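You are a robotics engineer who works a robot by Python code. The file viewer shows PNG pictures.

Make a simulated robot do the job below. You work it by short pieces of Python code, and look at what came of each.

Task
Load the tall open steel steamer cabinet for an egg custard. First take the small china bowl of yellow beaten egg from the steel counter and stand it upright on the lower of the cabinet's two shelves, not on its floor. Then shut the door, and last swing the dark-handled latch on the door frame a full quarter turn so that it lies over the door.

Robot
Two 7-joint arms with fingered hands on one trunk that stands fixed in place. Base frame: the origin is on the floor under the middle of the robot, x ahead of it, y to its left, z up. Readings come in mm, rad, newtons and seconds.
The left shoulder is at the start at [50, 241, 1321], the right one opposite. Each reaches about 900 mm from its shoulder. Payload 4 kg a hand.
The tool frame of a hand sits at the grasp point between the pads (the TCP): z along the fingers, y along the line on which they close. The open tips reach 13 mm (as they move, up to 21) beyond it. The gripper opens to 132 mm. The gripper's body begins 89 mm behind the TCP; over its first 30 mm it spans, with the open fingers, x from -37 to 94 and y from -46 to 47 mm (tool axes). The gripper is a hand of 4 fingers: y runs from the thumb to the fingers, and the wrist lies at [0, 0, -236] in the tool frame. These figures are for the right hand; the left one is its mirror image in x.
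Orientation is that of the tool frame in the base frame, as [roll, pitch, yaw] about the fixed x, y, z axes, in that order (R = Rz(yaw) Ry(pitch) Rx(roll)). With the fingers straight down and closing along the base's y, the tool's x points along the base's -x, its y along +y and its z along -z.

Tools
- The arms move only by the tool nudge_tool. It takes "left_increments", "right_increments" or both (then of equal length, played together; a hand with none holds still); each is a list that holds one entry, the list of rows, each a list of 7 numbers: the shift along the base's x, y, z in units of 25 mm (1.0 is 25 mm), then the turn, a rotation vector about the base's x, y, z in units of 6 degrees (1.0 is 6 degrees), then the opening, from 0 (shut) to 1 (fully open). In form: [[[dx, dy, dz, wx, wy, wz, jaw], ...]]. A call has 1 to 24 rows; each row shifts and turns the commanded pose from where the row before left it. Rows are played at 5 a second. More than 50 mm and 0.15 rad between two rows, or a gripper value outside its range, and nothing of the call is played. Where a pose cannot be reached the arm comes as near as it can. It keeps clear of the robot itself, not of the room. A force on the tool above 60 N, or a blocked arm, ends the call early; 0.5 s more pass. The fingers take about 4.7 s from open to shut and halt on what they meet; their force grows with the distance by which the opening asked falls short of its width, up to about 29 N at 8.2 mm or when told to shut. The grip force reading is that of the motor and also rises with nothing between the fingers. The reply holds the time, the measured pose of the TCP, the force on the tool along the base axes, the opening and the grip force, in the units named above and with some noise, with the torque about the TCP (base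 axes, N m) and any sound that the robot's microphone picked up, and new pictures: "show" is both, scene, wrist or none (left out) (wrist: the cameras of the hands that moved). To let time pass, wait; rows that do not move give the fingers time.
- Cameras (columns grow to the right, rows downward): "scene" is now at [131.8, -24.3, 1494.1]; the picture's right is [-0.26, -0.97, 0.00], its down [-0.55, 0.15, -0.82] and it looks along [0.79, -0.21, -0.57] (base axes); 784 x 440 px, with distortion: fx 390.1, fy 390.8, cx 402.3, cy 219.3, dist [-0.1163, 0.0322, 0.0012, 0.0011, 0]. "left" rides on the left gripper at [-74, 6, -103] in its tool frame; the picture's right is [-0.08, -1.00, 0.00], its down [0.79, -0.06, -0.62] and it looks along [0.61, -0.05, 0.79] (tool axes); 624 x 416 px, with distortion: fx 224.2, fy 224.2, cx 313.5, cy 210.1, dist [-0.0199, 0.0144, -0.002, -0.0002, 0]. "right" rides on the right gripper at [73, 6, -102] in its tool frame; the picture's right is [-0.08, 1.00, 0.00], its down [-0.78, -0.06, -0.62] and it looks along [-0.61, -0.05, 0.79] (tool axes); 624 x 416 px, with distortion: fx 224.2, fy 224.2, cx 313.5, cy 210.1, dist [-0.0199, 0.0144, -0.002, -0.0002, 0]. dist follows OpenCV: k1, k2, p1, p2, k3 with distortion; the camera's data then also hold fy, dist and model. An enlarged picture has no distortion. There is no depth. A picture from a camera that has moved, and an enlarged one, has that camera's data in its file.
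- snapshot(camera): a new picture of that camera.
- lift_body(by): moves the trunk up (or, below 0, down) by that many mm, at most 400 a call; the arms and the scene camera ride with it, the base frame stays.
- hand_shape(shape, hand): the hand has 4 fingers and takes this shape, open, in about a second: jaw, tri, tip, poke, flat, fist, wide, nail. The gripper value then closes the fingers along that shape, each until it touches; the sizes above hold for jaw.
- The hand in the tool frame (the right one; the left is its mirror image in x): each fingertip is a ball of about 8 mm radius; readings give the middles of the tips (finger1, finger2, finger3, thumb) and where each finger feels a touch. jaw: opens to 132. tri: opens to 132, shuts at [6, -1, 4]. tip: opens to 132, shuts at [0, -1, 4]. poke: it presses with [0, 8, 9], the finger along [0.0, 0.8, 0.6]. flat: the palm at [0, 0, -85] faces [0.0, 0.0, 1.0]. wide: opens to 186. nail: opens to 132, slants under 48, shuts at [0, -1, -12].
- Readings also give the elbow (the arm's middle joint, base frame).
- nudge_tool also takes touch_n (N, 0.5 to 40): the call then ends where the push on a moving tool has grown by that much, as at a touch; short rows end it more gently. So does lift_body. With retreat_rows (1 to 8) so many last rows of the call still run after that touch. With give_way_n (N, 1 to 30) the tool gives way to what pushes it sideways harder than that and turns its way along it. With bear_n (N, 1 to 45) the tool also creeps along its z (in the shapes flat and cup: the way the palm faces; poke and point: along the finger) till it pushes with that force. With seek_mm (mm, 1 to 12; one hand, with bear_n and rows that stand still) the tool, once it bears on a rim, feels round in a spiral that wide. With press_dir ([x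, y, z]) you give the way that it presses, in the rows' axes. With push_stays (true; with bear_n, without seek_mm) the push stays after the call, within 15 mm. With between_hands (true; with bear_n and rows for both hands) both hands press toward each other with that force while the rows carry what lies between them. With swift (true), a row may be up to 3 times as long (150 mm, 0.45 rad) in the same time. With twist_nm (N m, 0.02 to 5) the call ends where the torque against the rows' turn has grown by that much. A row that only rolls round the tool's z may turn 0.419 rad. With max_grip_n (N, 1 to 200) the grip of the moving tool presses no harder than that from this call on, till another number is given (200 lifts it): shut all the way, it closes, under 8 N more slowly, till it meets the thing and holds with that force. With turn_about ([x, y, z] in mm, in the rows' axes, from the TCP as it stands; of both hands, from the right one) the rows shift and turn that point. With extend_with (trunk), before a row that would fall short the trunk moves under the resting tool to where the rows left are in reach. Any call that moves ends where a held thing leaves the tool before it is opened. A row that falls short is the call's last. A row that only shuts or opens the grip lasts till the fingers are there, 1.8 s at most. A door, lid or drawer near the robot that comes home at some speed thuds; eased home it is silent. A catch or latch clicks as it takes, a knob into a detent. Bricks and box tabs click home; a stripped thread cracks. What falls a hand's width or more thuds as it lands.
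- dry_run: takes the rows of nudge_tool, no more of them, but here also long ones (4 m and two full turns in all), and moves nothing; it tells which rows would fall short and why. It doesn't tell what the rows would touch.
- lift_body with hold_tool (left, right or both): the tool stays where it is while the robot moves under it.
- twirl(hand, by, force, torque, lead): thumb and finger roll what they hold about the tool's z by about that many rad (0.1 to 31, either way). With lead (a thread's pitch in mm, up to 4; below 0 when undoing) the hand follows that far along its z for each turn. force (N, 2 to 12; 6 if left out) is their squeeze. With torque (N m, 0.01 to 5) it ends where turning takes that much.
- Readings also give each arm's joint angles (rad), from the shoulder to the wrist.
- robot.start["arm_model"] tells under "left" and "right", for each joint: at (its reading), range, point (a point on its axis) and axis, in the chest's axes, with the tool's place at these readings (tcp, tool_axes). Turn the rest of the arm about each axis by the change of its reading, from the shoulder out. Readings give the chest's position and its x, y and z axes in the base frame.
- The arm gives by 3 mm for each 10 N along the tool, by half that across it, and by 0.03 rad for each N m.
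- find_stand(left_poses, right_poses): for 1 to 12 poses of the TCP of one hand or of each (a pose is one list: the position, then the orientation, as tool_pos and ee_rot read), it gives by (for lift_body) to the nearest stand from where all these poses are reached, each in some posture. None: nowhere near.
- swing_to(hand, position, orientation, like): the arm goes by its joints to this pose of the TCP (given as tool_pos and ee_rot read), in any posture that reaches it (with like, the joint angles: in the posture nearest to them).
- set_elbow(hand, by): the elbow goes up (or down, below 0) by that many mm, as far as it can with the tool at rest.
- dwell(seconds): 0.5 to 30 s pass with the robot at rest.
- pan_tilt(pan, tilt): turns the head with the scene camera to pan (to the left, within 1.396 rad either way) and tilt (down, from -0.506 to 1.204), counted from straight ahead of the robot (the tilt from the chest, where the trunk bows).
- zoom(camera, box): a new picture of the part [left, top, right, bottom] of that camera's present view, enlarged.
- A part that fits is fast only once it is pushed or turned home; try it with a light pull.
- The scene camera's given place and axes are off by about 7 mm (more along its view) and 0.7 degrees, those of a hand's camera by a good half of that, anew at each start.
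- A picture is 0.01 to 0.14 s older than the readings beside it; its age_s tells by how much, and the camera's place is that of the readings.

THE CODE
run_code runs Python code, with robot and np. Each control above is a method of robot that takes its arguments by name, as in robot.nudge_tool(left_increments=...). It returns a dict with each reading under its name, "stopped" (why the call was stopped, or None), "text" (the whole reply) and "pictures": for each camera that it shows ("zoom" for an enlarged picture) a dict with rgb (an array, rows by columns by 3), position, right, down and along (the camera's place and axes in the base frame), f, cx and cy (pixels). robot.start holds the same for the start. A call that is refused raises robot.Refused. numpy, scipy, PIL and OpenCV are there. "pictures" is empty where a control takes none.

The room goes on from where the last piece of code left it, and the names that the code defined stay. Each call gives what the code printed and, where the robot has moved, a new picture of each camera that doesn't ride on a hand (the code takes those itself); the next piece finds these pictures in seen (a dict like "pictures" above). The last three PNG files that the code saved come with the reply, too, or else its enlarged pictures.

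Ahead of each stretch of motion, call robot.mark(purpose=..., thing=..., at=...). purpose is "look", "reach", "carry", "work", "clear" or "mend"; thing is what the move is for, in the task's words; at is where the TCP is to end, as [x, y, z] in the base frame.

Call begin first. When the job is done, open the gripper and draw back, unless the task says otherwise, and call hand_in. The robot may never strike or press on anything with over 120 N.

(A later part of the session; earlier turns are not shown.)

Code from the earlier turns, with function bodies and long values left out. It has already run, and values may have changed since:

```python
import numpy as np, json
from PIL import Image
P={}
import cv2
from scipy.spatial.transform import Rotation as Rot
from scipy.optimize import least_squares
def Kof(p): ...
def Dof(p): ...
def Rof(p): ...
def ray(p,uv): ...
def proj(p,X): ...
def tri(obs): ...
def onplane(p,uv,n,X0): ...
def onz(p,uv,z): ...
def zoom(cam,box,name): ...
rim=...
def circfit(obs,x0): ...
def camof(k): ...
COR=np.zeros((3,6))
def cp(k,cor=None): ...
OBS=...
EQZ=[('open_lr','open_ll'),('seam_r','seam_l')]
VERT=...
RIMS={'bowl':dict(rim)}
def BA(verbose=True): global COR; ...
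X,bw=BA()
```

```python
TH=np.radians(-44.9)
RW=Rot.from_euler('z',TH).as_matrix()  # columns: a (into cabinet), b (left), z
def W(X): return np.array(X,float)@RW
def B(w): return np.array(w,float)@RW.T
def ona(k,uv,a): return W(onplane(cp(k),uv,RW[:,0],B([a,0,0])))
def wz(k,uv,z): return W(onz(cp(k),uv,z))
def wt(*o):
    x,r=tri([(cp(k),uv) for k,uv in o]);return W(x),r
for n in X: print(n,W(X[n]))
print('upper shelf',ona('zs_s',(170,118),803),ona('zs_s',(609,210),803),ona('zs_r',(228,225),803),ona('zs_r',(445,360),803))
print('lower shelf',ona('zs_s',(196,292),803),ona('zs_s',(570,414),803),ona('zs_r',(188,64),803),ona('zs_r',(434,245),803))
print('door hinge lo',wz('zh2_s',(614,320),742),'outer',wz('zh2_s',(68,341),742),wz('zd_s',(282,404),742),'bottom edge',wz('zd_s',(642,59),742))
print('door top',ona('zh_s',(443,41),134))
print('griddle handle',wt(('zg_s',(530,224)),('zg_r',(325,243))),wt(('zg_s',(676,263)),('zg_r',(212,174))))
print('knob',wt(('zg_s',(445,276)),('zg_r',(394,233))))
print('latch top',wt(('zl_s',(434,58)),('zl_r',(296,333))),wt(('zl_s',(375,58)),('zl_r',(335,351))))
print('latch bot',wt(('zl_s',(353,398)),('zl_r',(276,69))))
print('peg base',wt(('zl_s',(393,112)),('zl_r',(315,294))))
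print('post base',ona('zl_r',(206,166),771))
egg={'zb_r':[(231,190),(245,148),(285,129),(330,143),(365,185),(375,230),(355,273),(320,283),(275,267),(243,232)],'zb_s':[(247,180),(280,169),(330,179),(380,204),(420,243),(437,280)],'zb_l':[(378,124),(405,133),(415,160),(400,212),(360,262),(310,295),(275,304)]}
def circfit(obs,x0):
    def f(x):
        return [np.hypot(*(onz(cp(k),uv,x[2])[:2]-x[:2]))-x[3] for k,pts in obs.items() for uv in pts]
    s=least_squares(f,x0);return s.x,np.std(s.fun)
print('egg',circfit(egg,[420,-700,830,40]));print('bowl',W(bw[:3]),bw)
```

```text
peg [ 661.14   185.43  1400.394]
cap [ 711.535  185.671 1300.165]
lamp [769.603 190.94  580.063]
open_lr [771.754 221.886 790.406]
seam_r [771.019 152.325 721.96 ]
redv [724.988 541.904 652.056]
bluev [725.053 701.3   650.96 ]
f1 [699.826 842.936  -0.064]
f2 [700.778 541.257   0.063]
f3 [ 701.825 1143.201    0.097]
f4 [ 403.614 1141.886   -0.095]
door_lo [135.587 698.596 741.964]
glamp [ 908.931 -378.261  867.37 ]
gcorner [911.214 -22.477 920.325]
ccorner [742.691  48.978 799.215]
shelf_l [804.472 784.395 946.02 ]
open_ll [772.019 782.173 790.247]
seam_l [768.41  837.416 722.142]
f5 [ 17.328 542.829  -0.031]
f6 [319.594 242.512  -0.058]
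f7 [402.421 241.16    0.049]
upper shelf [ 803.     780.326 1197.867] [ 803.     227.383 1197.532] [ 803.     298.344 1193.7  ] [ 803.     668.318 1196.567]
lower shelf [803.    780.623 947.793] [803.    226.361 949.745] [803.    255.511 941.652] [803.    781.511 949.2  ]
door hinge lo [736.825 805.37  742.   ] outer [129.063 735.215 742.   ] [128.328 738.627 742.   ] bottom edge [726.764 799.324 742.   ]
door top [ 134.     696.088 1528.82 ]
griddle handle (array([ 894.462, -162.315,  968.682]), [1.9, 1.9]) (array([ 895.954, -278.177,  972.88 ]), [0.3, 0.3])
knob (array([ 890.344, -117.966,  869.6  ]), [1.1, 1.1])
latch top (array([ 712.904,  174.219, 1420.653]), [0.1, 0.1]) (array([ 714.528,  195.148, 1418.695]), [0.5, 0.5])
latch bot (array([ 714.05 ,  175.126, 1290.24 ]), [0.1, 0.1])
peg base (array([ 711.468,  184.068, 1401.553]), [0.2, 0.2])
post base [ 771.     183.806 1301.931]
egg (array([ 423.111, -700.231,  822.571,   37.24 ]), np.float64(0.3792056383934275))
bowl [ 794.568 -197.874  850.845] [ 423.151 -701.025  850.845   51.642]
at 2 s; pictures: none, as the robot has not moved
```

```python
def Rt(e): return Rot.from_euler('xyz',e).as_matrix()
s=robot.start
R0=Rt(s['right_ee_rot']);p0=np.array(s['right_tool_pos'])
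def tl(uv,x): return (onplane(P['right0'],uv,R0[:,0],p0+R0[:,0]*x)-p0)@R0
for n,uv,x in [('f tip',(444,158),23),('f dip',(461,165),34),('f pip',(478,207),35),('f mcp',(442,352),36),('t tip',(197,208),0),('t dip',(184,219),11),('t pip',(181,263),12),('t mcp',(205,375),13)]: print(n,tl(uv,x))
R1=Rt(s['left_ee_rot']);p1=np.array(s['left_tool_pos'])
for n,uv,x in [('dip',(760,50),35),('tip',(728,114),23),('padin',(777,92),23),('tip end',(730,131),23),('back',(714,104),23)]:
    print(n,(onplane(cp('s1'),uv,R1[:,0],p1+R1[:,0]*x)-p1)@R1)
def draw(k,curves,name,scale=1):
    im=cv2.resize(P[k]['rgb'],None,fx=scale,fy=scale,interpolation=cv2.INTER_CUBIC).copy()
    for c in curves:
        uv=(proj(cp(k),c)+.5)*scale-.5
        if len(uv)==1: cv2.circle(im,tuple(np.int32(uv[0])),3,(255,0,0),-1)
        else: cv2.polylines(im,[np.int32(uv*16)],False,(255,0,0),1,cv2.LINE_AA,4)
    Image.fromarray(im).save(name)
def circ(c,r,z): t=np.linspace(0,2*np.pi,60);return np.c_[c[0]+r*np.cos(t),c[1]+r*np.sin(t),np.full(60,z)]
cs=[circ(bw,51.6,851),circ(bw,39.5,822.5),circ(bw,30,800)]
draw('zb_s',cs,'o1.png',2);draw('zb_l',cs,'o2.png',2)
zoom('scene',[660,0,784,140],'zfing_s')
```

```text
f tip [23.    62.224 -4.976]
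f dip [ 34.     52.616 -32.479]
f pip [ 35.     44.367 -56.722]
f mcp [ 36.     20.559 -89.796]
t tip [  0.    -67.817  -0.888]
t dip [ 11.    -59.595 -24.244]
t pip [ 12.    -47.681 -50.94 ]
t mcp [ 13.    -24.81  -85.433]
dip [ 35.     69.912 -17.033]
tip [23.    75.248  6.331]
padin [23.    62.622 -3.379]
tip end [23.    72.941 12.601]
back [23.    80.843  3.236]
zfing_s (443, 784, 3) {'position': array([ 106.1,   74.9, 1512.6]), 'right': array([ 0.75 , -0.661,  0.   ]), 'down': array([-0.27 , -0.306, -0.913]), 'along': array([ 0.604,  0.685, -0.408]), 'f': 1075.0, 'cx': -471.9, 'cy': 674.2, 'age_s': 0.031}
at 2 s; pictures: o1.png, o2.png, zfing_s.png
```

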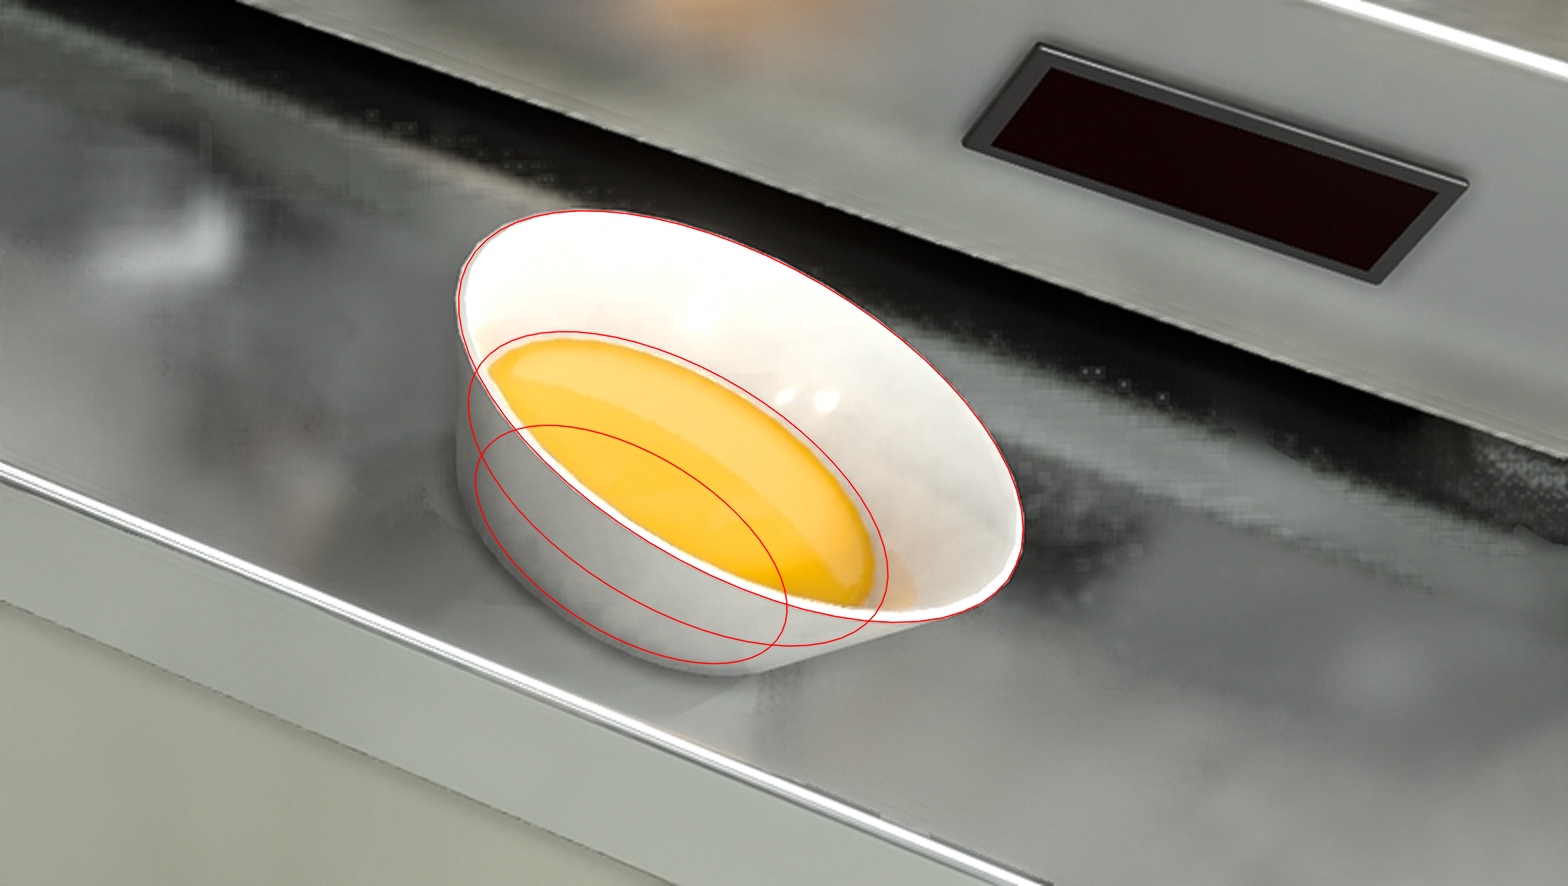

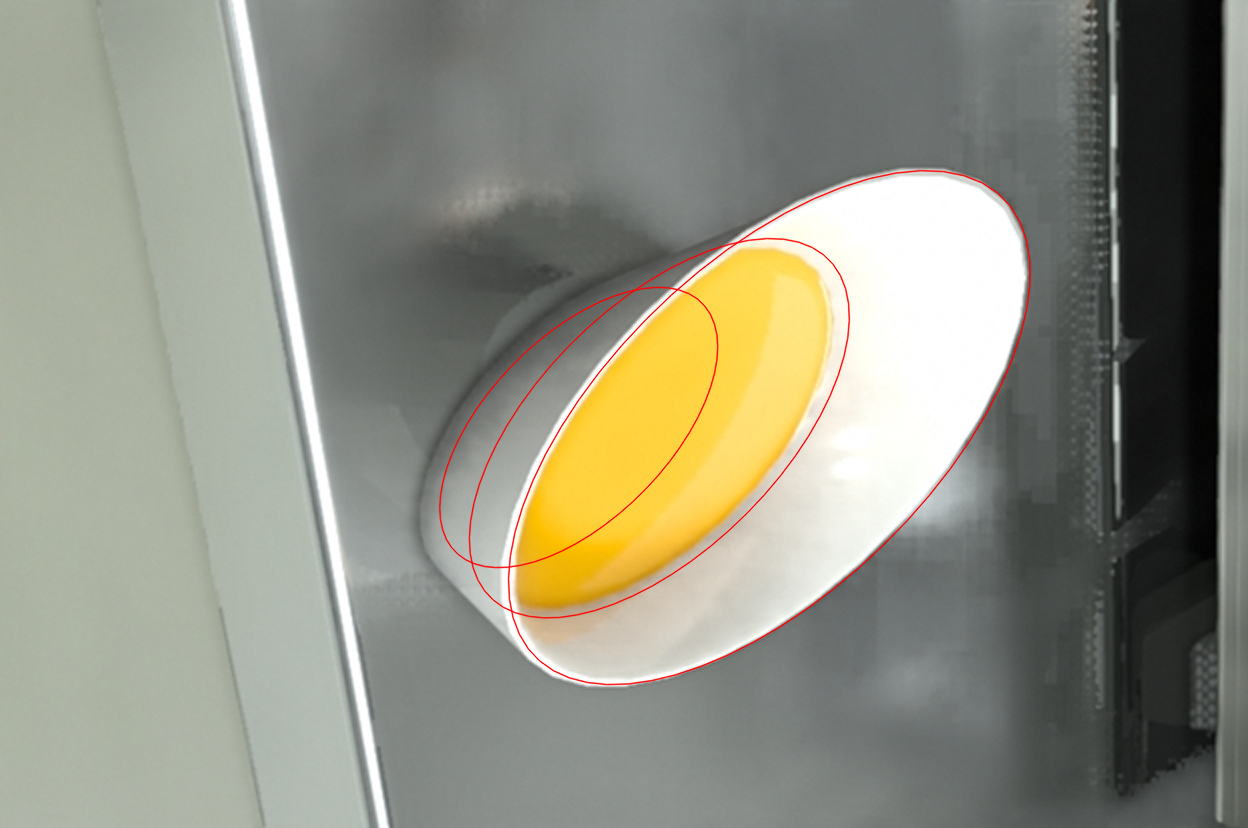

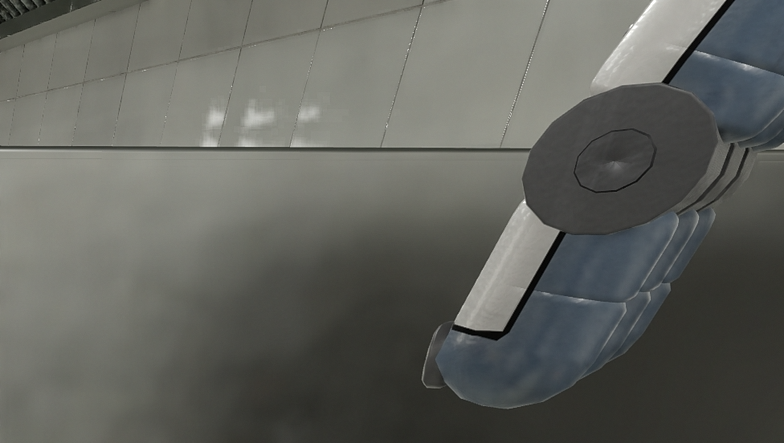

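```python
AM=robot.start['arm_model']
ST=dict(robot.start)
def chest(st=None):
    st=st or ST;return np.array(st['chest position']),np.array(st['chest axes']).T
def fk(h,q,ch=None):
    m=AM[h];R=np.eye(3);t=np.zeros(3);pts=[]
    for i in range(7):
        p=np.array(m['point'][i]);a=np.array(m['axis'][i]);a=a/np.linalg.norm(a)
        pts.append(R@p+t)
        Ri=Rot.from_rotvec(a*(q[i]-m['at'][i])).as_matrix()
        t=R@(p-Ri@p)+t;R=R@Ri
    c,C=ch or chest()
    return C@(R@np.array(m['tcp'])+t)+c, C@R@np.array(m['tool_axes']).T, np.array(pts)@C.T+c
def ik(h,p,R,q0,ch=None,w=0.5):
    rg=np.array(AM[h]['range']);q0=np.clip(q0,rg[:,0]+.021,rg[:,1]-.021)
    def f(q):
        pp,RR,_=fk(h,q,ch);return np.r_[pp-p,300*Rot.from_matrix(RR@R.T).as_rotvec(),w*(q-q0)]
    s=least_squares(f,q0,bounds=(rg[:,0]+.02,rg[:,1]-.02));return s.x,np.linalg.norm(s.fun[:6])
def Rw(yaw,pitch,roll=0,hand='right'):
    # tool z heading: yaw from +a toward +b, pitch below horizontal; camera side up; roll about tool z
    y,p=np.radians([yaw,pitch]);z=np.array([np.cos(y)*np.cos(p),np.sin(y)*np.cos(p),-np.sin(p)])
    x=np.array([np.cos(y)*np.sin(p),np.sin(y)*np.sin(p),np.cos(p)])
    if hand=='left':x=-x
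    return RW@np.c_[x,np.cross(z,x),z]@Rot.from_euler('z',roll,degrees=True).as_matrix()
def eul(R): return Rot.from_matrix(R).as_euler('xyz').tolist()
for q in [[0,0,0,0.04,0,0,0],[0,0,0,1.5,0,0,0],[0.5,0.3,0,1.2,0,0,0]]:
    p,R,pts=fk('right',np.array(q,float));print(q,p,pts[[1,3,5]],R,sep='\n')
g=list(B([805,-198,836]))+eul(Rw(0,40))
for a,b,yaw,pit in [(890,330,25,40),(890,360,30,40),(890,400,30,40),(890,450,30,35),(890,500,30,30)]:
    pl=list(B([a,b,985]))+eul(Rw(yaw,pit))
    print(a,b,yaw,pit,robot.find_stand(right_poses=[g,pl])['text'])
```

```text
[0, 0, 0, 0.04, 0, 0, 0]
[  26.891 -241.963  424.104]
[[  49.4   -242.    1321.092]
 [  18.79  -241.997  977.938]
 [  36.384 -241.903  660.214]]
[[-0.     0.999 -0.04 ]
 [ 1.     0.     0.   ]
 [ 0.    -0.04  -0.999]]
[0, 0, 0, 1.5, 0, 0, 0]
[-530.752 -242.021  908.65 ]
[[  49.4   -242.    1321.092]
 [  18.79  -241.997  977.938]
 [-295.04  -241.936  925.322]]
[[-0.     0.07  -0.998]
 [ 1.     0.    -0.   ]
 [ 0.    -0.998 -0.07 ]]
[0.5, 0.3, 0, 1.2, 0, 0, 0]
[-158.35  -411.046  585.208]
[[  49.4   -242.    1321.092]
 [ 179.713 -343.41  1018.724]
 [  -4.243 -385.647  762.533]]
[[ 0.141  0.745 -0.652]
 [ 0.955 -0.275 -0.107]
 [-0.259 -0.608 -0.75 ]]
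890 330 25 40 by: -300.0
890 360 30 40 by: -300.0
890 400 30 40 by: -300.0
890 450 30 35 by: -300.0
890 500 30 30 by: -300.0
at 2 s; pictures: scene
```

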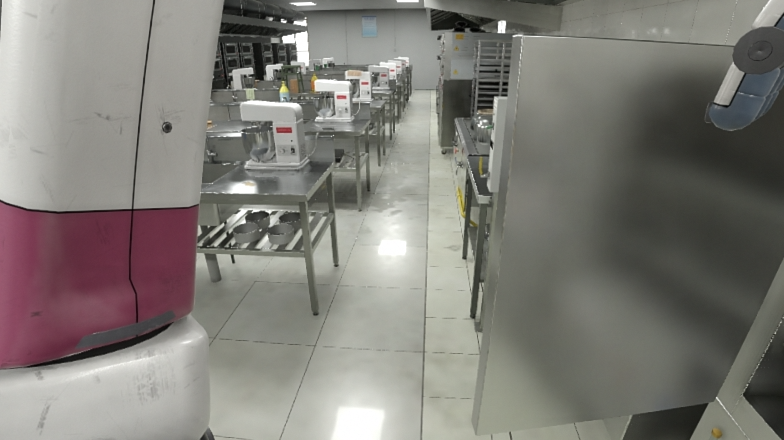

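```python
print('grasp',[robot.find_stand(right_poses=[list(B([805,-198,836]))+eul(Rw(0,p))])['by'] for p in (20,30,40,50)])
sh=W([49.4,-242,1321]);print(sh)
for pit in (25,35,45):
  for a,b,yaw in [(880,320,15),(880,330,25),(880,350,35),(890,380,35),(890,420,35),(890,500,35)]:
    R=Rw(yaw,pit);p=B([a,b,985]);wr=W(p-236*R[:,2])
    print(pit,a,b,yaw,wr.round(),np.linalg.norm(wr-sh).round(),robot.find_stand(right_poses=[list(p)+eul(R)])['by'])
```

```text
grasp [-100.0, -100.0, -100.0, -100.0]
[ 205.813 -136.548 1321.   ]
25 880 320 15 [ 673.  265. 1085.] 660.0 -300.0
25 880 330 25 [ 686.  240. 1085.] 654.0 -200.0
25 880 350 35 [ 705.  227. 1085.] 661.0 -300.0
25 890 380 35 [ 715.  257. 1085.] 686.0 -300.0
25 890 420 35 [ 715.  297. 1085.] 709.0 -300.0
25 890 500 35 [ 715.  377. 1085.] 761.0 -300.0
35 880 320 15 [ 693.  270. 1120.] 666.0 -300.0
35 880 330 25 [ 705.  248. 1120.] 661.0 -200.0
35 880 350 35 [ 722.  239. 1120.] 669.0 -300.0
35 890 380 35 [ 732.  269. 1120.] 694.0 -300.0
35 890 420 35 [ 732.  309. 1120.] 718.0 -300.0
35 890 500 35 [ 732.  389. 1120.] 770.0 -300.0
45 880 320 15 [ 719.  277. 1152.] 680.0 -300.0
45 880 330 25 [ 729.  259. 1152.] 677.0 -300.0
45 880 350 35 [ 743.  254. 1152.] 686.0 -300.0
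45 890 380 35 [ 753.  284. 1152.] 711.0 -300.0
45 890 420 35 [ 753.  324. 1152.] 735.0 -300.0
45 890 500 35 [ 753.  404. 1152.] 788.0 None
at 2 s; pictures: scene
```

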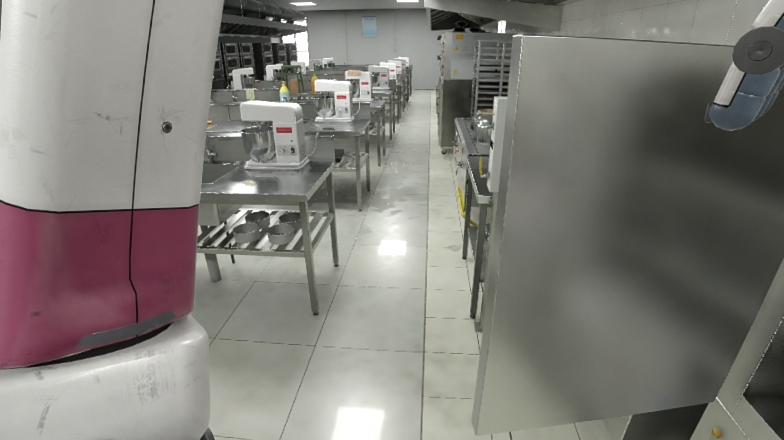

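```python
def upd(r):
    for k,v in r.items():
        if k!='pictures':ST[k]=v
    return r
def pose(h): return np.array(ST[h+'_tool_pos']),Rt(ST[h+'_ee_rot'])
def rows_from(p,R,wps):
    rows=[]
    for p2,R2,j in wps:
        rows.append([*((p2-p)/25),*(np.degrees(Rot.from_matrix(R2@R.T).as_rotvec())/6),j]);p,R=p2,R2
    return [[float(v) for v in r] for r in rows]
p,R=pose('right')
for pit in (30,40):
    wps=[(B([720,-198,920]),Rw(0,pit),1),(B([805,-198,836]),Rw(0,pit),1),(B([780,-198,900]),Rw(0,pit),1),(B([640,100,1000]),Rw(20,pit),1),(B([660,300,1010]),Rw(25,pit),1),(B([880,340,1010]),Rw(25,pit),1)]
    print(robot.dry_run(right_increments=[rows_from(p,R,wps)])['text'])
rng=np.random.default_rng(0)
def sols(h,p,R,n=25,ch=None):
    rg=np.array(AM[h]['range']);out=[]
    for i in range(n):
        q,e=ik(h,p,R,rng.uniform(rg[:,0],rg[:,1]),ch,w=0.05)
        if e<1: out.append(q)
    return sorted(out,key=lambda q:q[2])
for q in sols('right',B([805,-198,836]),Rw(0,40)): print(q,W(fk('right',q)[2][3]).round())
```

```text
right hand would fall short: row 4, 5, 6 (row 4: the arm would meet the robot's body; short by 258.0 mm and 0.262 rad; another posture of the arm reaches the last pose; with extend_with the robot looks for a place from which the rows are in reach)
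right fingertips at the last pose, as now bent (base frame): [[853.0, -456.0, 1027.0], [843.0, -452.0, 1007.0], [832.0, -448.0, 987.0], [892.0, -312.0, 1008.0]]
right hand would fall short: row 4, 5, 6 (row 4: the arm would meet the robot's body; short by 231.0 mm and 0.227 rad; the last pose is in reach with the trunk moved by -150.0 mm; with extend_with the robot looks for a place from which the rows are in reach)
right fingertips at the last pose, as now bent (base frame): [[856.0, -457.0, 1024.0], [842.0, -452.0, 1006.0], [828.0, -447.0, 989.0], [892.0, -312.0, 1007.0]]
[ 0.462  0.019 -1.802  1.432  0.099  0.842 -2.311] [ 344.  -50. 1018.]
[ 0.927  0.045 -1.227  1.432 -0.01   0.865 -2.982] [ 426.   20. 1108.]
[ 1.405  0.426 -0.567  1.432 -0.139  0.813  2.423] [ 527.  -38. 1245.]
[ 2.947  1.948 -0.403  1.432  0.014  0.631  0.138] [ 428. -359. 1181.]
[ 1.556  0.722 -0.249  1.432 -0.171  0.758  1.936] [ 548. -123. 1288.]
[ 1.583  0.818 -0.148  1.432 -0.173  0.74   1.783] [ 549. -152. 1294.]
[ 2.936  2.545  0.379  1.431  0.158  0.694 -0.937] [ 328. -300. 1044.]
[ 1.463  1.217  0.464  1.431 -0.135  0.67   1.113] [ 520. -271. 1280.]
[ 1.269  1.301  0.775  1.431 -0.113  0.656  0.935] [ 506. -296. 1267.]
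[ 1.208  1.315  0.861  1.431 -0.108  0.654  0.897] [ 503. -301. 1264.]
[ 1.198  1.318  0.875  1.431 -0.107  0.653  0.891] [ 503. -301. 1263.]
[ 0.896  1.356  1.266  1.431 -0.088  0.645  0.75 ] [ 490. -318. 1251.]
[ 0.296  1.347  2.011  1.431 -0.051  0.635  0.518] [ 468. -339. 1226.]
[-0.088  1.259  2.546  1.432 -0.01   0.631  0.276] [ 443. -354. 1198.]
[-0.088  1.259  2.546  1.432 -0.01   0.631  0.276] [ 443. -354. 1198.]
at 2 s; pictures: scene
```

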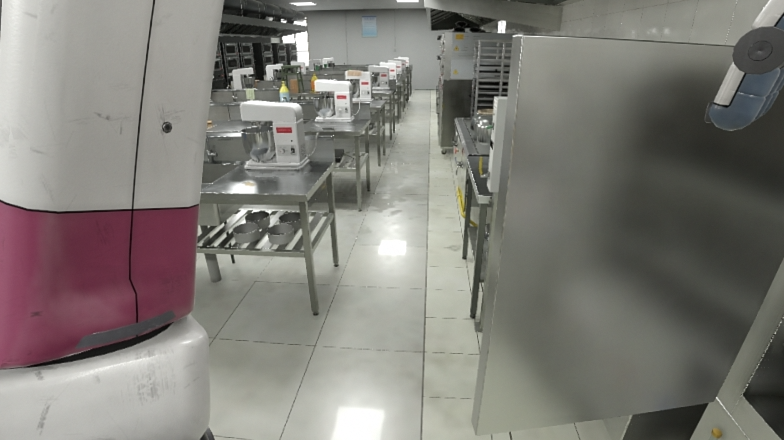

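```python
import re,time
t0=time.time()
p,R=pose('right')
for z in (1300,1100,900):
    out=[]
    for x in (800,880,930,980,1030,1100,1200):
        Rr=Rw(45,0);pp=np.array([x,-242,z])
        t=robot.dry_run(right_increments=[rows_from(p,R,[(pp,Rr,1)])])['text'].split('\n')[0]
        m=re.search(r'moved by (\S+)',t)
        out.append((x,robot.find_stand(right_poses=[list(map(float,pp))+eul(Rr)])['by'],m.group(1) if m else ('post' if 'another posture' in t else ('short' if 'would fall short' in t else 'ok'))))
    print(z,out)
print(time.time()-t0)
```

```text
solution.py:74: UserWarning: Gimbal lock detected. Setting third angle to zero since it is not possible to uniquely determine all angles.
1300 [(800, 0.0, 'post'), (880, -300.0, 'post'), (930, -300.0, 'post'), (980, -300.0, '-200.0'), (1030, None, 'short'), (1100, None, 'short'), (1200, None, 'short')]
1100 [(800, -100.0, 'ok'), (880, -200.0, 'ok'), (930, -300.0, '-150.0'), (980, -300.0, '-250.0'), (1030, -300.0, '-300.0'), (1100, None, 'short'), (1200, None, 'short')]
900 [(800, -200.0, 'ok'), (880, -300.0, '-200.0'), (930, -300.0, '-250.0'), (980, -300.0, '-250.0'), (1030, -300.0, '-300.0'), (1100, None, 'short'), (1200, None, 'short')]
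4.200706958770752
at 2 s; pictures: scene
```

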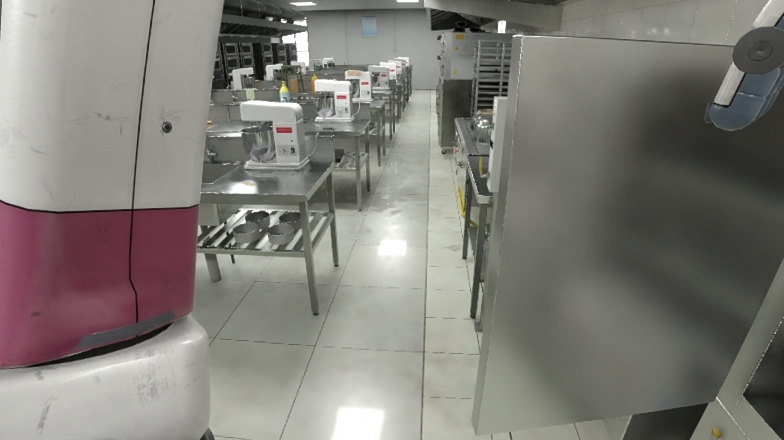

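```python
robot.mark(purpose='reach',thing='bowl of beaten egg',at=[430,-708,836])
r=upd(robot.lift_body(by=-200));print(r['text'])
r=upd(robot.pan_tilt(pan=-0.65,tilt=0.35))
P['s2']=r['pictures']['scene'];print({k:v for k,v in P['s2'].items() if k!='rgb'})
Image.fromarray(P['s2']['rgb']).resize((1568,880),Image.LANCZOS).save('s2.png')
```

```text
clock: 4.2
left_tool_pos: [316.2, 32.9, 1344.9]
left_ee_rot: [3.14, 0.005, -3.141]
left_force: [0.5, 1.0, 0.4]
left_ft_torque: [-0.01, 0.0, 0.02]
left_width: 131.9
left_grasp_force: 0.1
left_shape: jaw
left_fingertips: [[-23.7, 73.9, 5.0], [-0.2, 73.7, 4.9], [23.3, 74.5, 4.5], [-0.6, -75.5, 4.4]]
left_joint angles: [2.965, 0.291, 1.314, 1.527, -0.396, -1.796, 2.784]
left_elbow: [197.5, 314.2, 1480.8]
right_tool_pos: [372.0, -389.0, 1380.3]
right_ee_rot: [-3.14, -0.028, 3.141]
right_force: [0.1, 0.1, -0.1]
right_ft_torque: [0.01, -0.03, 0.02]
right_width: 131.7
right_grasp_force: 0.0
right_shape: jaw
right_fingertips: [[22.5, 73.8, 5.4], [0.1, 73.5, 4.1], [-22.7, 74.1, 5.6], [0.2, -75.3, 4.1]]
right_joint angles: [2.962, -0.309, -1.14, 1.318, 0.422, -1.946, -2.532]
right_elbow: [204.5, -161.6, 1478.6]
right hand out of reach, approached as far as the arm can: row 1 (row 1: the arm would meet the robot's body; short by 46.0 mm and 0.0 rad)
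trunk travel left (down, up): [-179.0, 173.0]
chest position: [65.2, 0.4, 1166.5]
chest axes: [[0.9903, 0.0, -0.1389], [0.0, 1.0, 0.0], [0.1389, 0.0, 0.9903]]
head pan, tilt: [0.848, 0.419]
the right hand was carried 12.0 mm aside
{'position': array([ 172. ,  -60.9, 1362.7]), 'right': array([-0.604, -0.797,  0.   ]), 'down': array([-0.274,  0.208, -0.939]), 'along': array([ 0.748, -0.567, -0.344]), 'f': 390.1, 'cx': 402.3, 'cy': 219.3, 'fy': 390.8, 'dist': array([-0.116,  0.032,  0.001,  0.001,  0.   ]), 'model': 'radial', 'age_s': 0.04}
at 6 s; pictures: scene, s2.png
```

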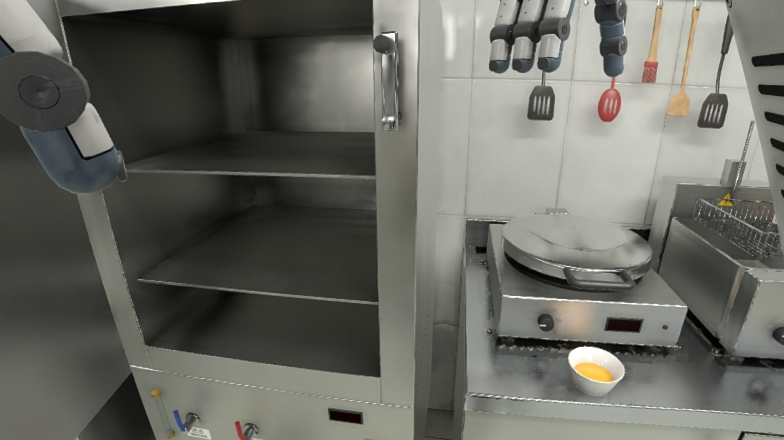

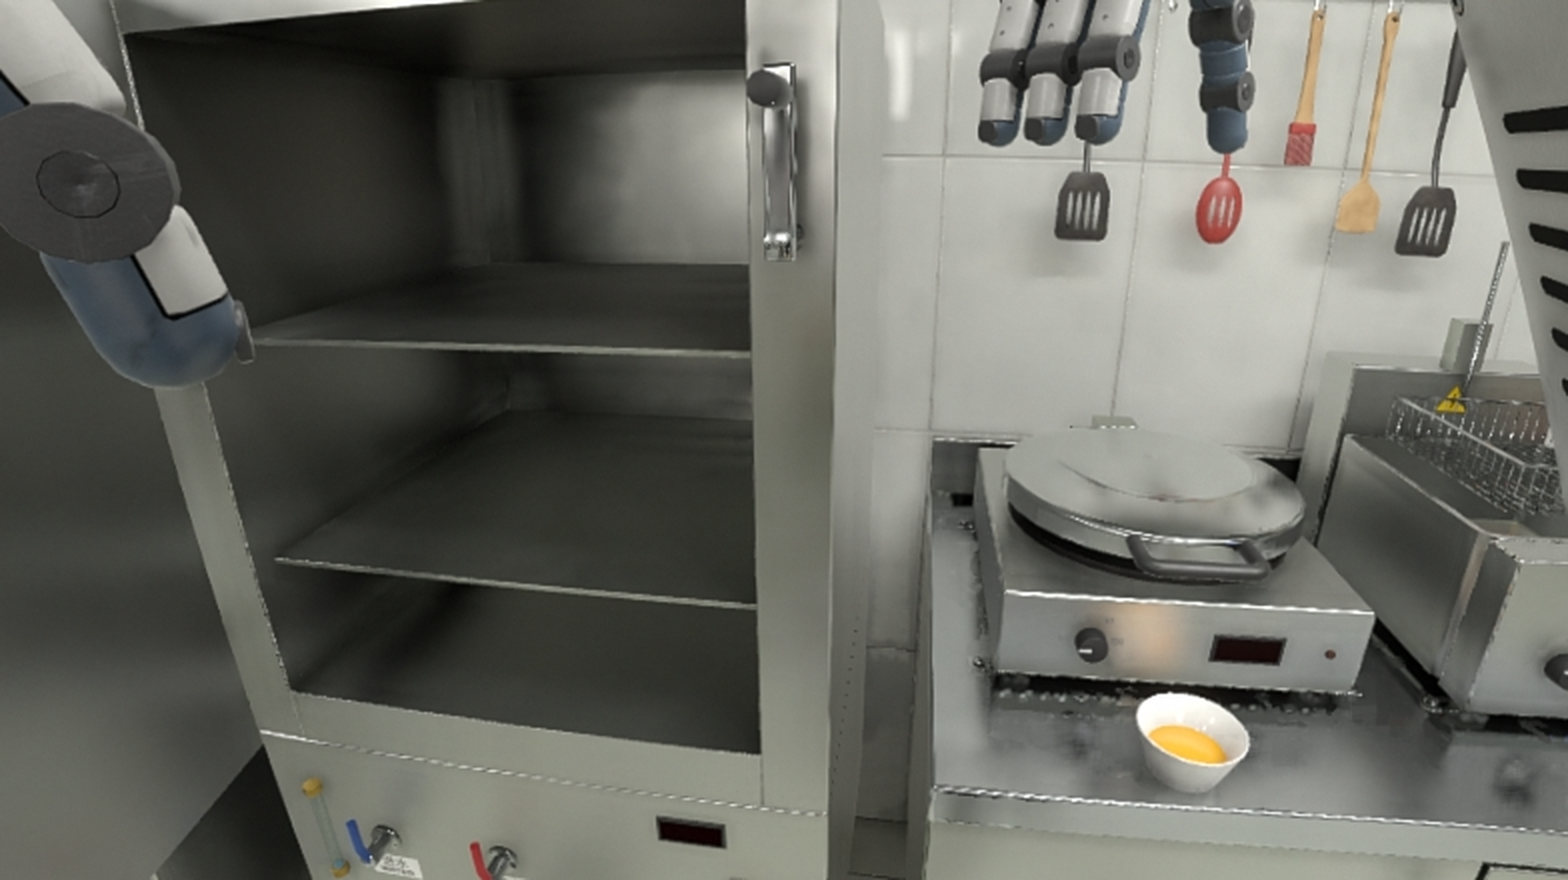

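```python
zoom('scene',[555,335,645,410],'zb2_s');zoom('scene',[340,20,440,140],'zl2_s');zoom('scene',[110,150,480,440],'zs2_s')
for k in ['zl2_s','zs2_s']:
    for n in X:
        uv=proj(cp(k),X[n])[0]
        if 0<uv[0]<784 and 0<uv[1]<443: print(k,n,uv)
draw('zb2_s',[circ(bw,51.6,851),circ(bw,34,800)],'zb2_s.png',2)
sh=W(fk('right',np.zeros(7))[2][1]);print('shoulder',sh,'left',W(fk('left',np.zeros(7))[2][1]))
print(fk('right',ST['right_joint angles'])[0],ST['right_tool_pos'])
for nm,p,R in [('pre',B([720,-198,915]),Rw(0,40)),('grasp',B([805,-198,836]),Rw(0,40)),('mid',B([660,150,1000]),Rw(25,40)),('place',B([897,350,985]),Rw(30,40))]:
    print(nm,np.linalg.norm(W(p-236*R[:,2])-sh))
    for q in sols('right',p,R,20): print(q,W(fk('right',q)[2][3]).round())
```

```text
zb2_s (443, 784, 3) {'position': array([ 172. ,  -60.9, 1362.7]), 'right': array([-0.604, -0.797,  0.   ]), 'down': array([-0.274,  0.208, -0.939]), 'along': array([ 0.748, -0.567, -0.344]), 'f': 2046.8, 'cx': -698.0, 'cy': -621.4, 'age_s': 0.04}
zl2_s (443, 784, 3) {'position': array([ 172. ,  -60.9, 1362.7]), 'right': array([-0.604, -0.797,  0.   ]), 'down': array([-0.274,  0.208, -0.939]), 'along': array([ 0.748, -0.567, -0.344]), 'f': 1367.0, 'cx': 437.0, 'cy': 722.1, 'age_s': 0.04}
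zs2_s (443, 784, 3) {'position': array([ 172. ,  -60.9, 1362.7]), 'right': array([-0.604, -0.797,  0.   ]), 'down': array([-0.274,  0.208, -0.939]), 'along': array([ 0.748, -0.567, -0.344]), 'f': 548.6, 'cx': 560.8, 'cy': 104.6, 'age_s': 0.04}
zl2_s peg [357.371  93.336]
zl2_s cap [387.075 382.014]
zs2_s lamp [549.666 442.22 ]
zs2_s open_lr [527.491 330.656]
zs2_s seam_r [575.598 373.838]
zs2_s redv [314.789 403.305]
zs2_s bluev [219.298 390.891]
zs2_s gcorner [702.868 212.805]
zs2_s ccorner [651.26  355.367]
zs2_s shelf_l [165.604 193.574]
zs2_s open_ll [174.876 292.032]
zs2_s seam_l [152.722 324.805]
shoulder [ 231.388 -109.509 1163.592] left [-109.124  232.194 1163.592]
[ 374.57  -390.313 1377.716] [374.9, -390.2, 1378.5]
pre 334.6275183076596
[-0.667  0.771 -2.223  2.271 -2.639 -1.227  2.39 ] [ 304. -399.  992.]
[-1.132  0.968 -2.063  2.271  0.492  1.044 -0.384] [ 328. -434. 1099.]
[ 1.693  0.018 -1.244  2.271 -0.451  1.394  2.982] [ 499.  107. 1147.]
[ 2.022  0.163 -1.073  2.271  2.637 -1.216 -0.511] [ 518.   60. 1252.]
[ 2.12   0.218 -1.03   2.271  2.633 -1.159 -0.623] [ 520.   38. 1280.]
[ 2.501  0.467 -0.914  2.271 -0.446  0.94   2.04 ] [ 512.  -78. 1360.]
[ 2.947  0.754 -0.913  2.271 -0.221  0.771  1.418] [ 477. -222. 1378.]
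[ 2.309  2.287  0.961  2.271  0.508  1.154 -0.61 ] [ 312. -418. 1033.]
[ 1.68   2.097  1.251  2.271 -2.689 -0.95   2.975] [ 347. -434. 1159.]
[ 1.461  2.069  1.381  2.271  0.416  0.9   -0.032] [ 359. -428. 1192.]
[ 1.447  2.068  1.39   2.271  0.414  0.897 -0.024] [ 360. -428. 1194.]
[1.358 2.061 1.444 2.271 0.397 0.879 0.03 ] [ 364. -424. 1207.]
[ 1.049  2.057  1.637  2.271 -2.812 -0.824 -2.919] [ 382. -408. 1247.]
[0.269 2.183 2.077 2.271 0.048 0.737 0.85 ] [ 435. -325. 1340.]
[-0.232  2.409  2.234  2.271 -0.245  0.78   1.47 ] [ 480. -211. 1379.]
[-0.318  2.46   2.243  2.271 -0.295  0.804  1.591] [ 488. -185. 1381.]
grasp 439.4100205961269
[-0.549  0.953 -2.523  1.879 -2.729 -0.943  2.509] [ 367. -384. 1006.]
[ 0.007  0.439 -2.339  1.879 -2.842 -1.204  1.752] [ 335. -240.  862.]
[-1.132  1.259 -2.315  1.879  0.354  0.781 -0.117] [ 414. -398. 1119.]
[ 1.396  0.049 -1.274  1.879  2.842 -1.204  0.103] [ 492.   85. 1049.]
[ 1.765  0.223 -0.992  1.879 -0.395  1.054  2.792] [ 536.   52. 1164.]
[ 2.283  0.657 -0.686  1.879  2.783 -0.786 -1.152] [ 554. -105. 1284.]
[ 2.334  0.707 -0.666  1.879 -0.338  0.763  1.897] [ 552. -125. 1289.]
[ 2.443  0.811 -0.636  1.879 -0.284  0.72   1.699] [ 545. -166. 1294.]
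[ 2.452  0.819 -0.634  1.879 -0.279  0.716  1.683] [ 544. -169. 1295.]
[ 2.686  1.016 -0.624  1.879 -0.14   0.661  1.282] [ 524. -243. 1287.]
[ 2.573  0.927 -0.619  1.879 -0.208  0.682  1.467] [ 534. -210. 1293.]
[ 2.079  1.903  0.785  1.879 -2.778 -0.792  2.982] [ 410. -399. 1111.]
[1.518 1.797 1.177 1.879 0.297 0.728 0.112] [ 436. -387. 1162.]
[1.435 1.79  1.242 1.879 0.288 0.722 0.142] [ 439. -385. 1167.]
[0.959 1.776 1.627 1.879 0.237 0.694 0.303] [ 453. -372. 1192.]
[-0.922  2.546  2.428  1.879  2.762 -0.817 -1.041] [ 556.  -81. 1276.]
[-0.859  2.485  2.456  1.879  2.783 -0.786 -1.152] [ 554. -105. 1284.]
[-0.726  2.357  2.499  1.879  2.842 -0.729 -1.392] [ 547. -156. 1294.]
mid 322.1318172789876
[-0.63   2.066 -2.546  2.314  0.727  1.178  0.212] [ 540. -217. 1274.]
[-1.055  1.913 -2.034  2.314  0.701  1.338  0.018] [ 549. -236. 1203.]
[-1.132  1.902 -1.946  2.314  0.695  1.357 -0.005] [ 550. -237. 1194.]
[ 2.652 -0.311 -0.392  2.314  2.842 -0.591 -0.842] [ 319.  110. 1414.]
[ 2.652 -0.311 -0.392  2.314  2.842 -0.591 -0.842] [ 319.  110. 1414.]
[ 2.783  0.257 -0.068  2.314  0.422  0.636  1.179] [ 426.  -42. 1440.]
[ 2.787  0.339 -0.025  2.314  0.494  0.674  1.05 ] [ 440.  -63. 1434.]
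[ 2.43   1.124  0.7    2.314 -2.418 -1.221 -2.982] [ 543. -224. 1255.]
[2.084 1.229 1.111 2.314 0.701 1.339 0.018] [ 549. -236. 1202.]
[ 1.991  1.242  1.216  2.314  0.694  1.362 -0.01 ] [ 550. -238. 1191.]
[ 1.97   1.245  1.24   2.314  0.693  1.367 -0.016] [ 550. -238. 1189.]
[ 1.524  1.256  1.739  2.314  0.658  1.46  -0.134] [ 550. -240. 1144.]
[ 0.864  1.092  2.512  2.314  0.551  1.641 -0.394] [ 535. -225. 1049.]
place 629.3630905665888
[ 1.34  -0.066 -2.546  0.825 -0.486  1.022 -1.722] [ 461.  127. 1062.]
[ 1.766 -0.228 -1.32   0.825  1.786 -0.627  1.019] [ 439.  166. 1174.]
[ 1.855 -0.193 -1.076  0.824  1.582 -0.527  0.998] [ 445.  159. 1198.]
[ 2.067  0.125 -0.105  0.824 -0.196 -0.236  1.872] [ 497.   90. 1253.]
[ 2.067  0.21   0.097  0.824 -0.708 -0.277  2.196] [ 511.   72. 1252.]
[ 2.065  0.229  0.145  0.824  2.334  0.292 -0.891] [ 514.   68. 1251.]
[ 2.047  0.3    0.324  0.824  2.028  0.356 -0.75 ] [ 524.   52. 1245.]
[ 1.921  0.471  0.875  0.824  1.455  0.577 -0.665] [ 549.   16. 1210.]
[ 1.844  0.516  1.107  0.824 -1.855 -0.663  2.447] [ 554.    7. 1191.]
[ 1.613  0.548  1.715  0.824  0.908  0.857 -0.839] [ 557.   -1. 1137.]
[ 1.454  0.496  2.149  0.824 -2.495 -0.969  2.16 ] [ 549.    8. 1100.]
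[ 1.405  0.462  2.303  0.824  0.549  1.002 -1.04 ] [ 544.   14. 1087.]
[ 1.36   0.42   2.464  0.824  0.444  1.033 -1.106] [ 537.   22. 1075.]
at 6 s; pictures: zl2_s.png, zs2_s.png, zb2_s.png
```

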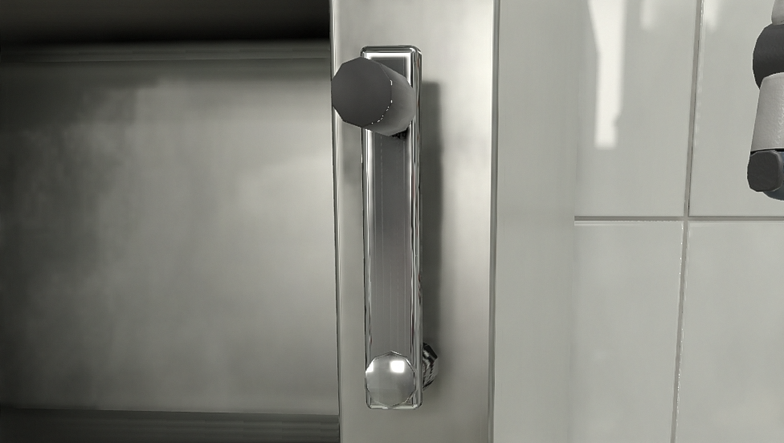

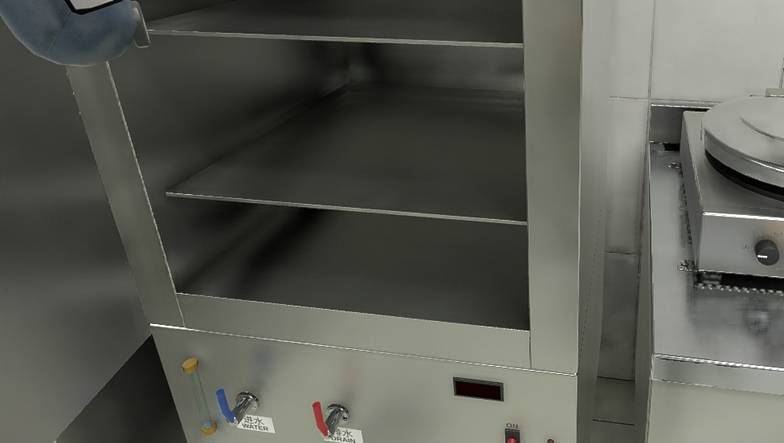

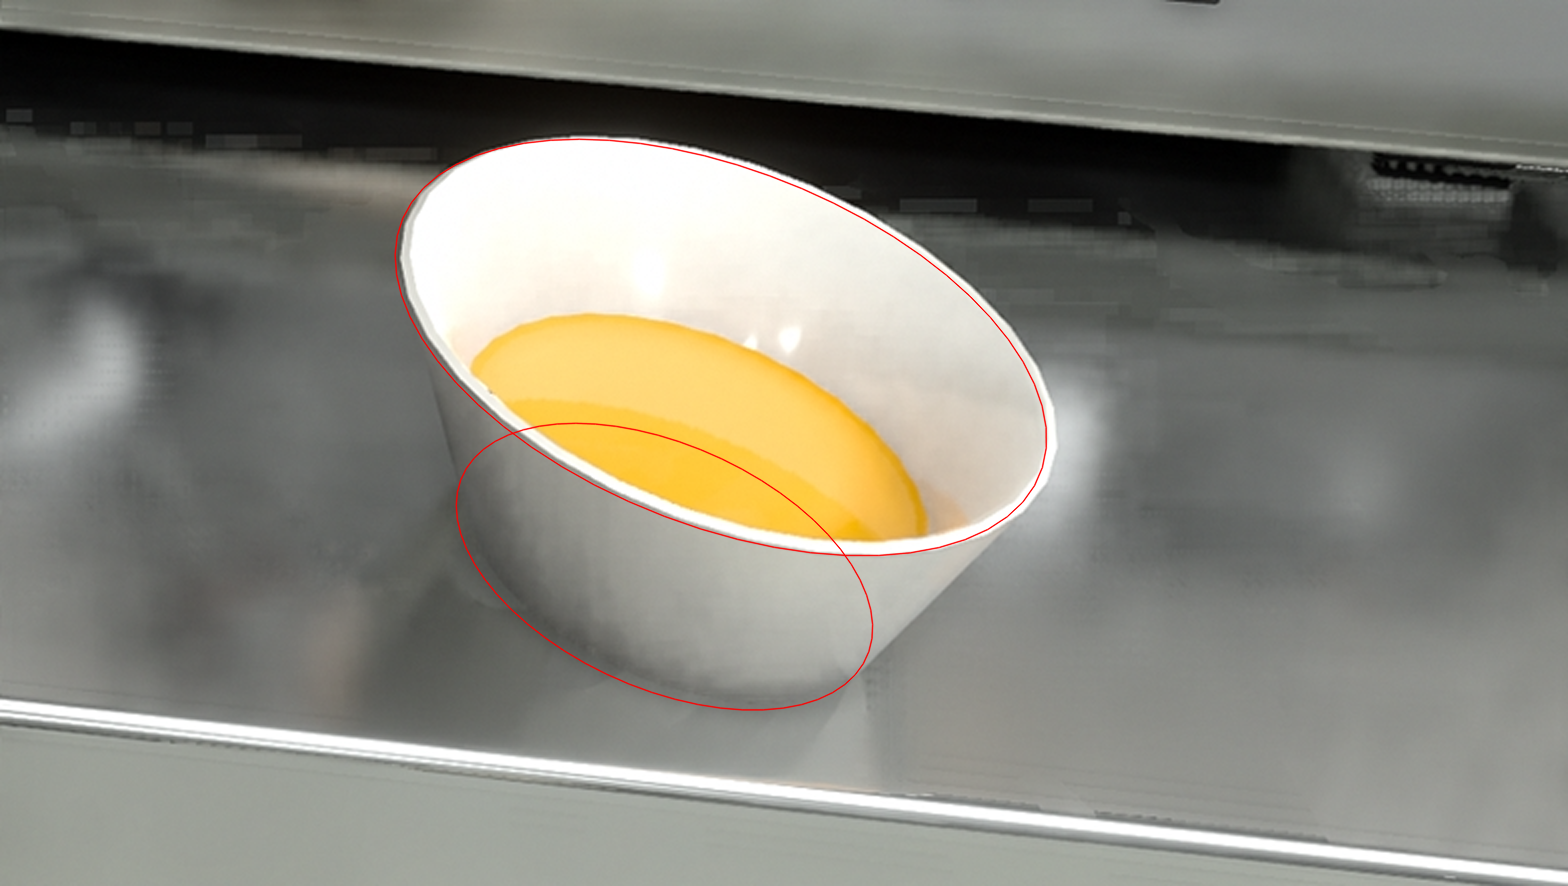

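```python
OBS['peg'].append(('zl2_s',(361,93)));OBS['cap'].append(('zl2_s',(389.5,380)))
for n,uv in dict(open_lr=(529,331),seam_r=(577,374),redv=(316,403),bluev=(219.5,390),gcorner=(704,213),ccorner=(653,355),shelf_l=(167,193),open_ll=(176.5,292.5),lamp=(551,441.5)).items():OBS[n].append(('zs2_s',uv))
RIMS['bowl']['zb2_s']=[(x/2,y/2) for x,y in [(400,258),(425,190),(500,147),(590,135),(700,150),(850,203),(970,283),(1040,370),(1057,445),(1020,513),(940,548),(850,555),(720,535),(580,474),(460,373)]]
X,bw=BA(False)
for n in ['peg','cap','open_lr','open_ll','shelf_l','door_lo','ccorner']:print(n,W(X[n]))
print(W(bw[:3]))
q0=np.array(ST['right_joint angles'])
Rg=Rw(0,42);pg=B([805,-198,838]);ppre=pg-110*Rg[:,2]
for like in ([1.68,2.097,1.251,2.271,0.45,0.95,-0.17],[2.95,0.75,-0.91,2.27,-0.22,0.77,1.42],[1.2,2.05,1.55,2.27,-2.8,-0.85,-2.95]):
    q1,e=ik('right',ppre,Rg,np.array(like));print(q1,e)
    a,b=fk('right',q0)[0],ppre
    for t in np.linspace(0,1,11):
        p,R,pts=fk('right',q0+(q1-q0)*t);u=np.clip((p-a)@(b-a)/((b-a)@(b-a)),0,1)
        print(round(t,1),'tcp',W(p).round(),'wr',W(pts[5]).round(),'elb',W(pts[3]).round(),'dev',np.linalg.norm(a+u*(b-a)-p).round())
```

```text
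cost 18.73538345014355 198
[[  0.205   0.352   0.171  -7.791   1.106   2.164]
 [ -0.093   0.264  -0.314  -1.435  -3.876 -10.477]
 [  0.111   0.014   0.139   0.096  -1.002   0.978]]
bowl [ 419.727 -702.82   849.641   51.844] [1.642 3.329 2.87  0.371]
peg [ 661.231  183.132 1399.641]
cap [ 711.401  183.101 1299.646]
open_lr [771.506 218.484 789.457]
open_ll [773.777 778.139 789.427]
shelf_l [805.405 779.391 946.335]
door_lo [137.028 696.465 742.316]
ccorner [741.91   45.623 798.632]
[ 793.409 -201.562  849.641]
[ 1.67   2.08   1.273  2.245  0.516  0.949 -0.201] 0.00021328918761999118
0.0 tcp [ 541.  -12. 1378.] wr [ 545.   -7. 1614.] elb [ 260.   29. 1478.] dev 0.0
0.1 tcp [ 630.    6. 1235.] wr [ 667.   -7. 1468.] elb [ 349.    8. 1465.] dev 81.0
0.2 tcp [ 659.   36. 1086.] wr [ 723.   -6. 1309.] elb [ 429.  -20. 1431.] dev 154.0
0.3 tcp [645.  74. 960.] wr [ 724.   -5. 1168.] elb [ 493.  -57. 1381.] dev 236.0
0.4 tcp [613. 114. 874.] wr [ 692.   -3. 1063.] elb [ 537. -103. 1323.] dev 313.0
0.5 tcp [592. 148. 829.] wr [651.  -5. 999.] elb [ 558. -157. 1263.] dev 367.0
0.6 tcp [599. 160. 814.] wr [616. -16. 971.] elb [ 555. -218. 1209.] dev 382.0
0.7 tcp [634. 135. 817.] wr [594. -41. 971.] elb [ 530. -282. 1168.] dev 352.0
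0.8 tcp [681.  63. 832.] wr [582. -82. 989.] elb [ 485. -342. 1145.] dev 274.0
0.9 tcp [718. -53. 860.] wr [ 569. -138. 1022.] elb [ 424. -394. 1142.] dev 154.0
1.0 tcp [ 723. -198.  912.] wr [ 548. -198. 1070.] elb [ 352. -432. 1161.] dev 0.0
[ 2.939  0.746 -0.903  2.246 -0.212  0.71   1.425] 0.0001199611220058587
0.0 tcp [ 541.  -12. 1378.] wr [ 545.   -7. 1614.] elb [ 260.   29. 1478.] dev 0.0
0.1 tcp [ 603.  -64. 1331.] wr [ 588.  -54. 1567.] elb [ 287.    6. 1483.] dev 49.0
0.2 tcp [ 654. -115. 1279.] wr [ 621.  -97. 1512.] elb [ 314.  -18. 1485.] dev 86.0
0.3 tcp [ 692. -162. 1223.] wr [ 643. -133. 1453.] elb [ 340.  -43. 1484.] dev 111.0
0.4 tcp [ 720. -201. 1166.] wr [ 655. -163. 1390.] elb [ 365.  -68. 1478.] dev 124.0
0.5 tcp [ 738. -230. 1109.] wr [ 657. -186. 1326.] elb [ 388.  -94. 1470.] dev 126.0
0.6 tcp [ 748. -247. 1054.] wr [ 649. -202. 1264.] elb [ 410. -120. 1458.] dev 116.0
0.7 tcp [ 750. -251. 1005.] wr [ 633. -210. 1206.] elb [ 430. -145. 1443.] dev 97.0
0.8 tcp [ 747. -243.  963.] wr [ 610. -211. 1153.] elb [ 448. -170. 1424.] dev 69.0
0.9 tcp [ 738. -224.  931.] wr [ 581. -207. 1107.] elb [ 464. -195. 1403.] dev 36.0
1.0 tcp [ 723. -198.  912.] wr [ 548. -198. 1070.] elb [ 477. -218. 1379.] dev 0.0
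[ 1.053  2.047  1.653  2.245 -2.734 -0.809 -2.982] 0.0008954001031480341
0.0 tcp [ 541.  -12. 1378.] wr [ 545.   -7. 1614.] elb [ 260.   29. 1478.] dev 0.0
0.1 tcp [ 587.  -49. 1232.] wr [ 679.   19. 1439.] elb [ 361.   23. 1454.] dev 21.0
0.2 tcp [ 593.  -92. 1101.] wr [ 728.   32. 1251.] elb [ 450.    6. 1404.] dev 57.0
0.3 tcp [ 576. -130.  983.] wr [ 709.   33. 1090.] elb [ 517.  -25. 1337.] dev 113.0
0.4 tcp [ 545. -153.  875.] wr [657.  26. 980.] elb [ 558.  -71. 1266.] dev 182.0
0.5 tcp [ 510. -154.  782.] wr [605.  13. 920.] elb [ 573. -132. 1202.] dev 253.0
0.6 tcp [ 491. -137.  717.] wr [570. -11. 901.] elb [ 563. -202. 1155.] dev 309.0
0.7 tcp [ 512. -121.  690.] wr [556. -49. 910.] elb [ 533. -274. 1134.] dev 316.0
0.8 tcp [ 575. -130.  709.] wr [ 555. -101.  942.] elb [ 488. -338. 1143.] dev 261.0
0.9 tcp [ 657. -166.  783.] wr [ 555. -156.  996.] elb [ 436. -386. 1182.] dev 148.0
1.0 tcp [ 723. -198.  912.] wr [ 548. -198. 1070.] elb [ 384. -407. 1245.] dev 0.0
at 6 s; pictures: none, as the robot has not moved
```

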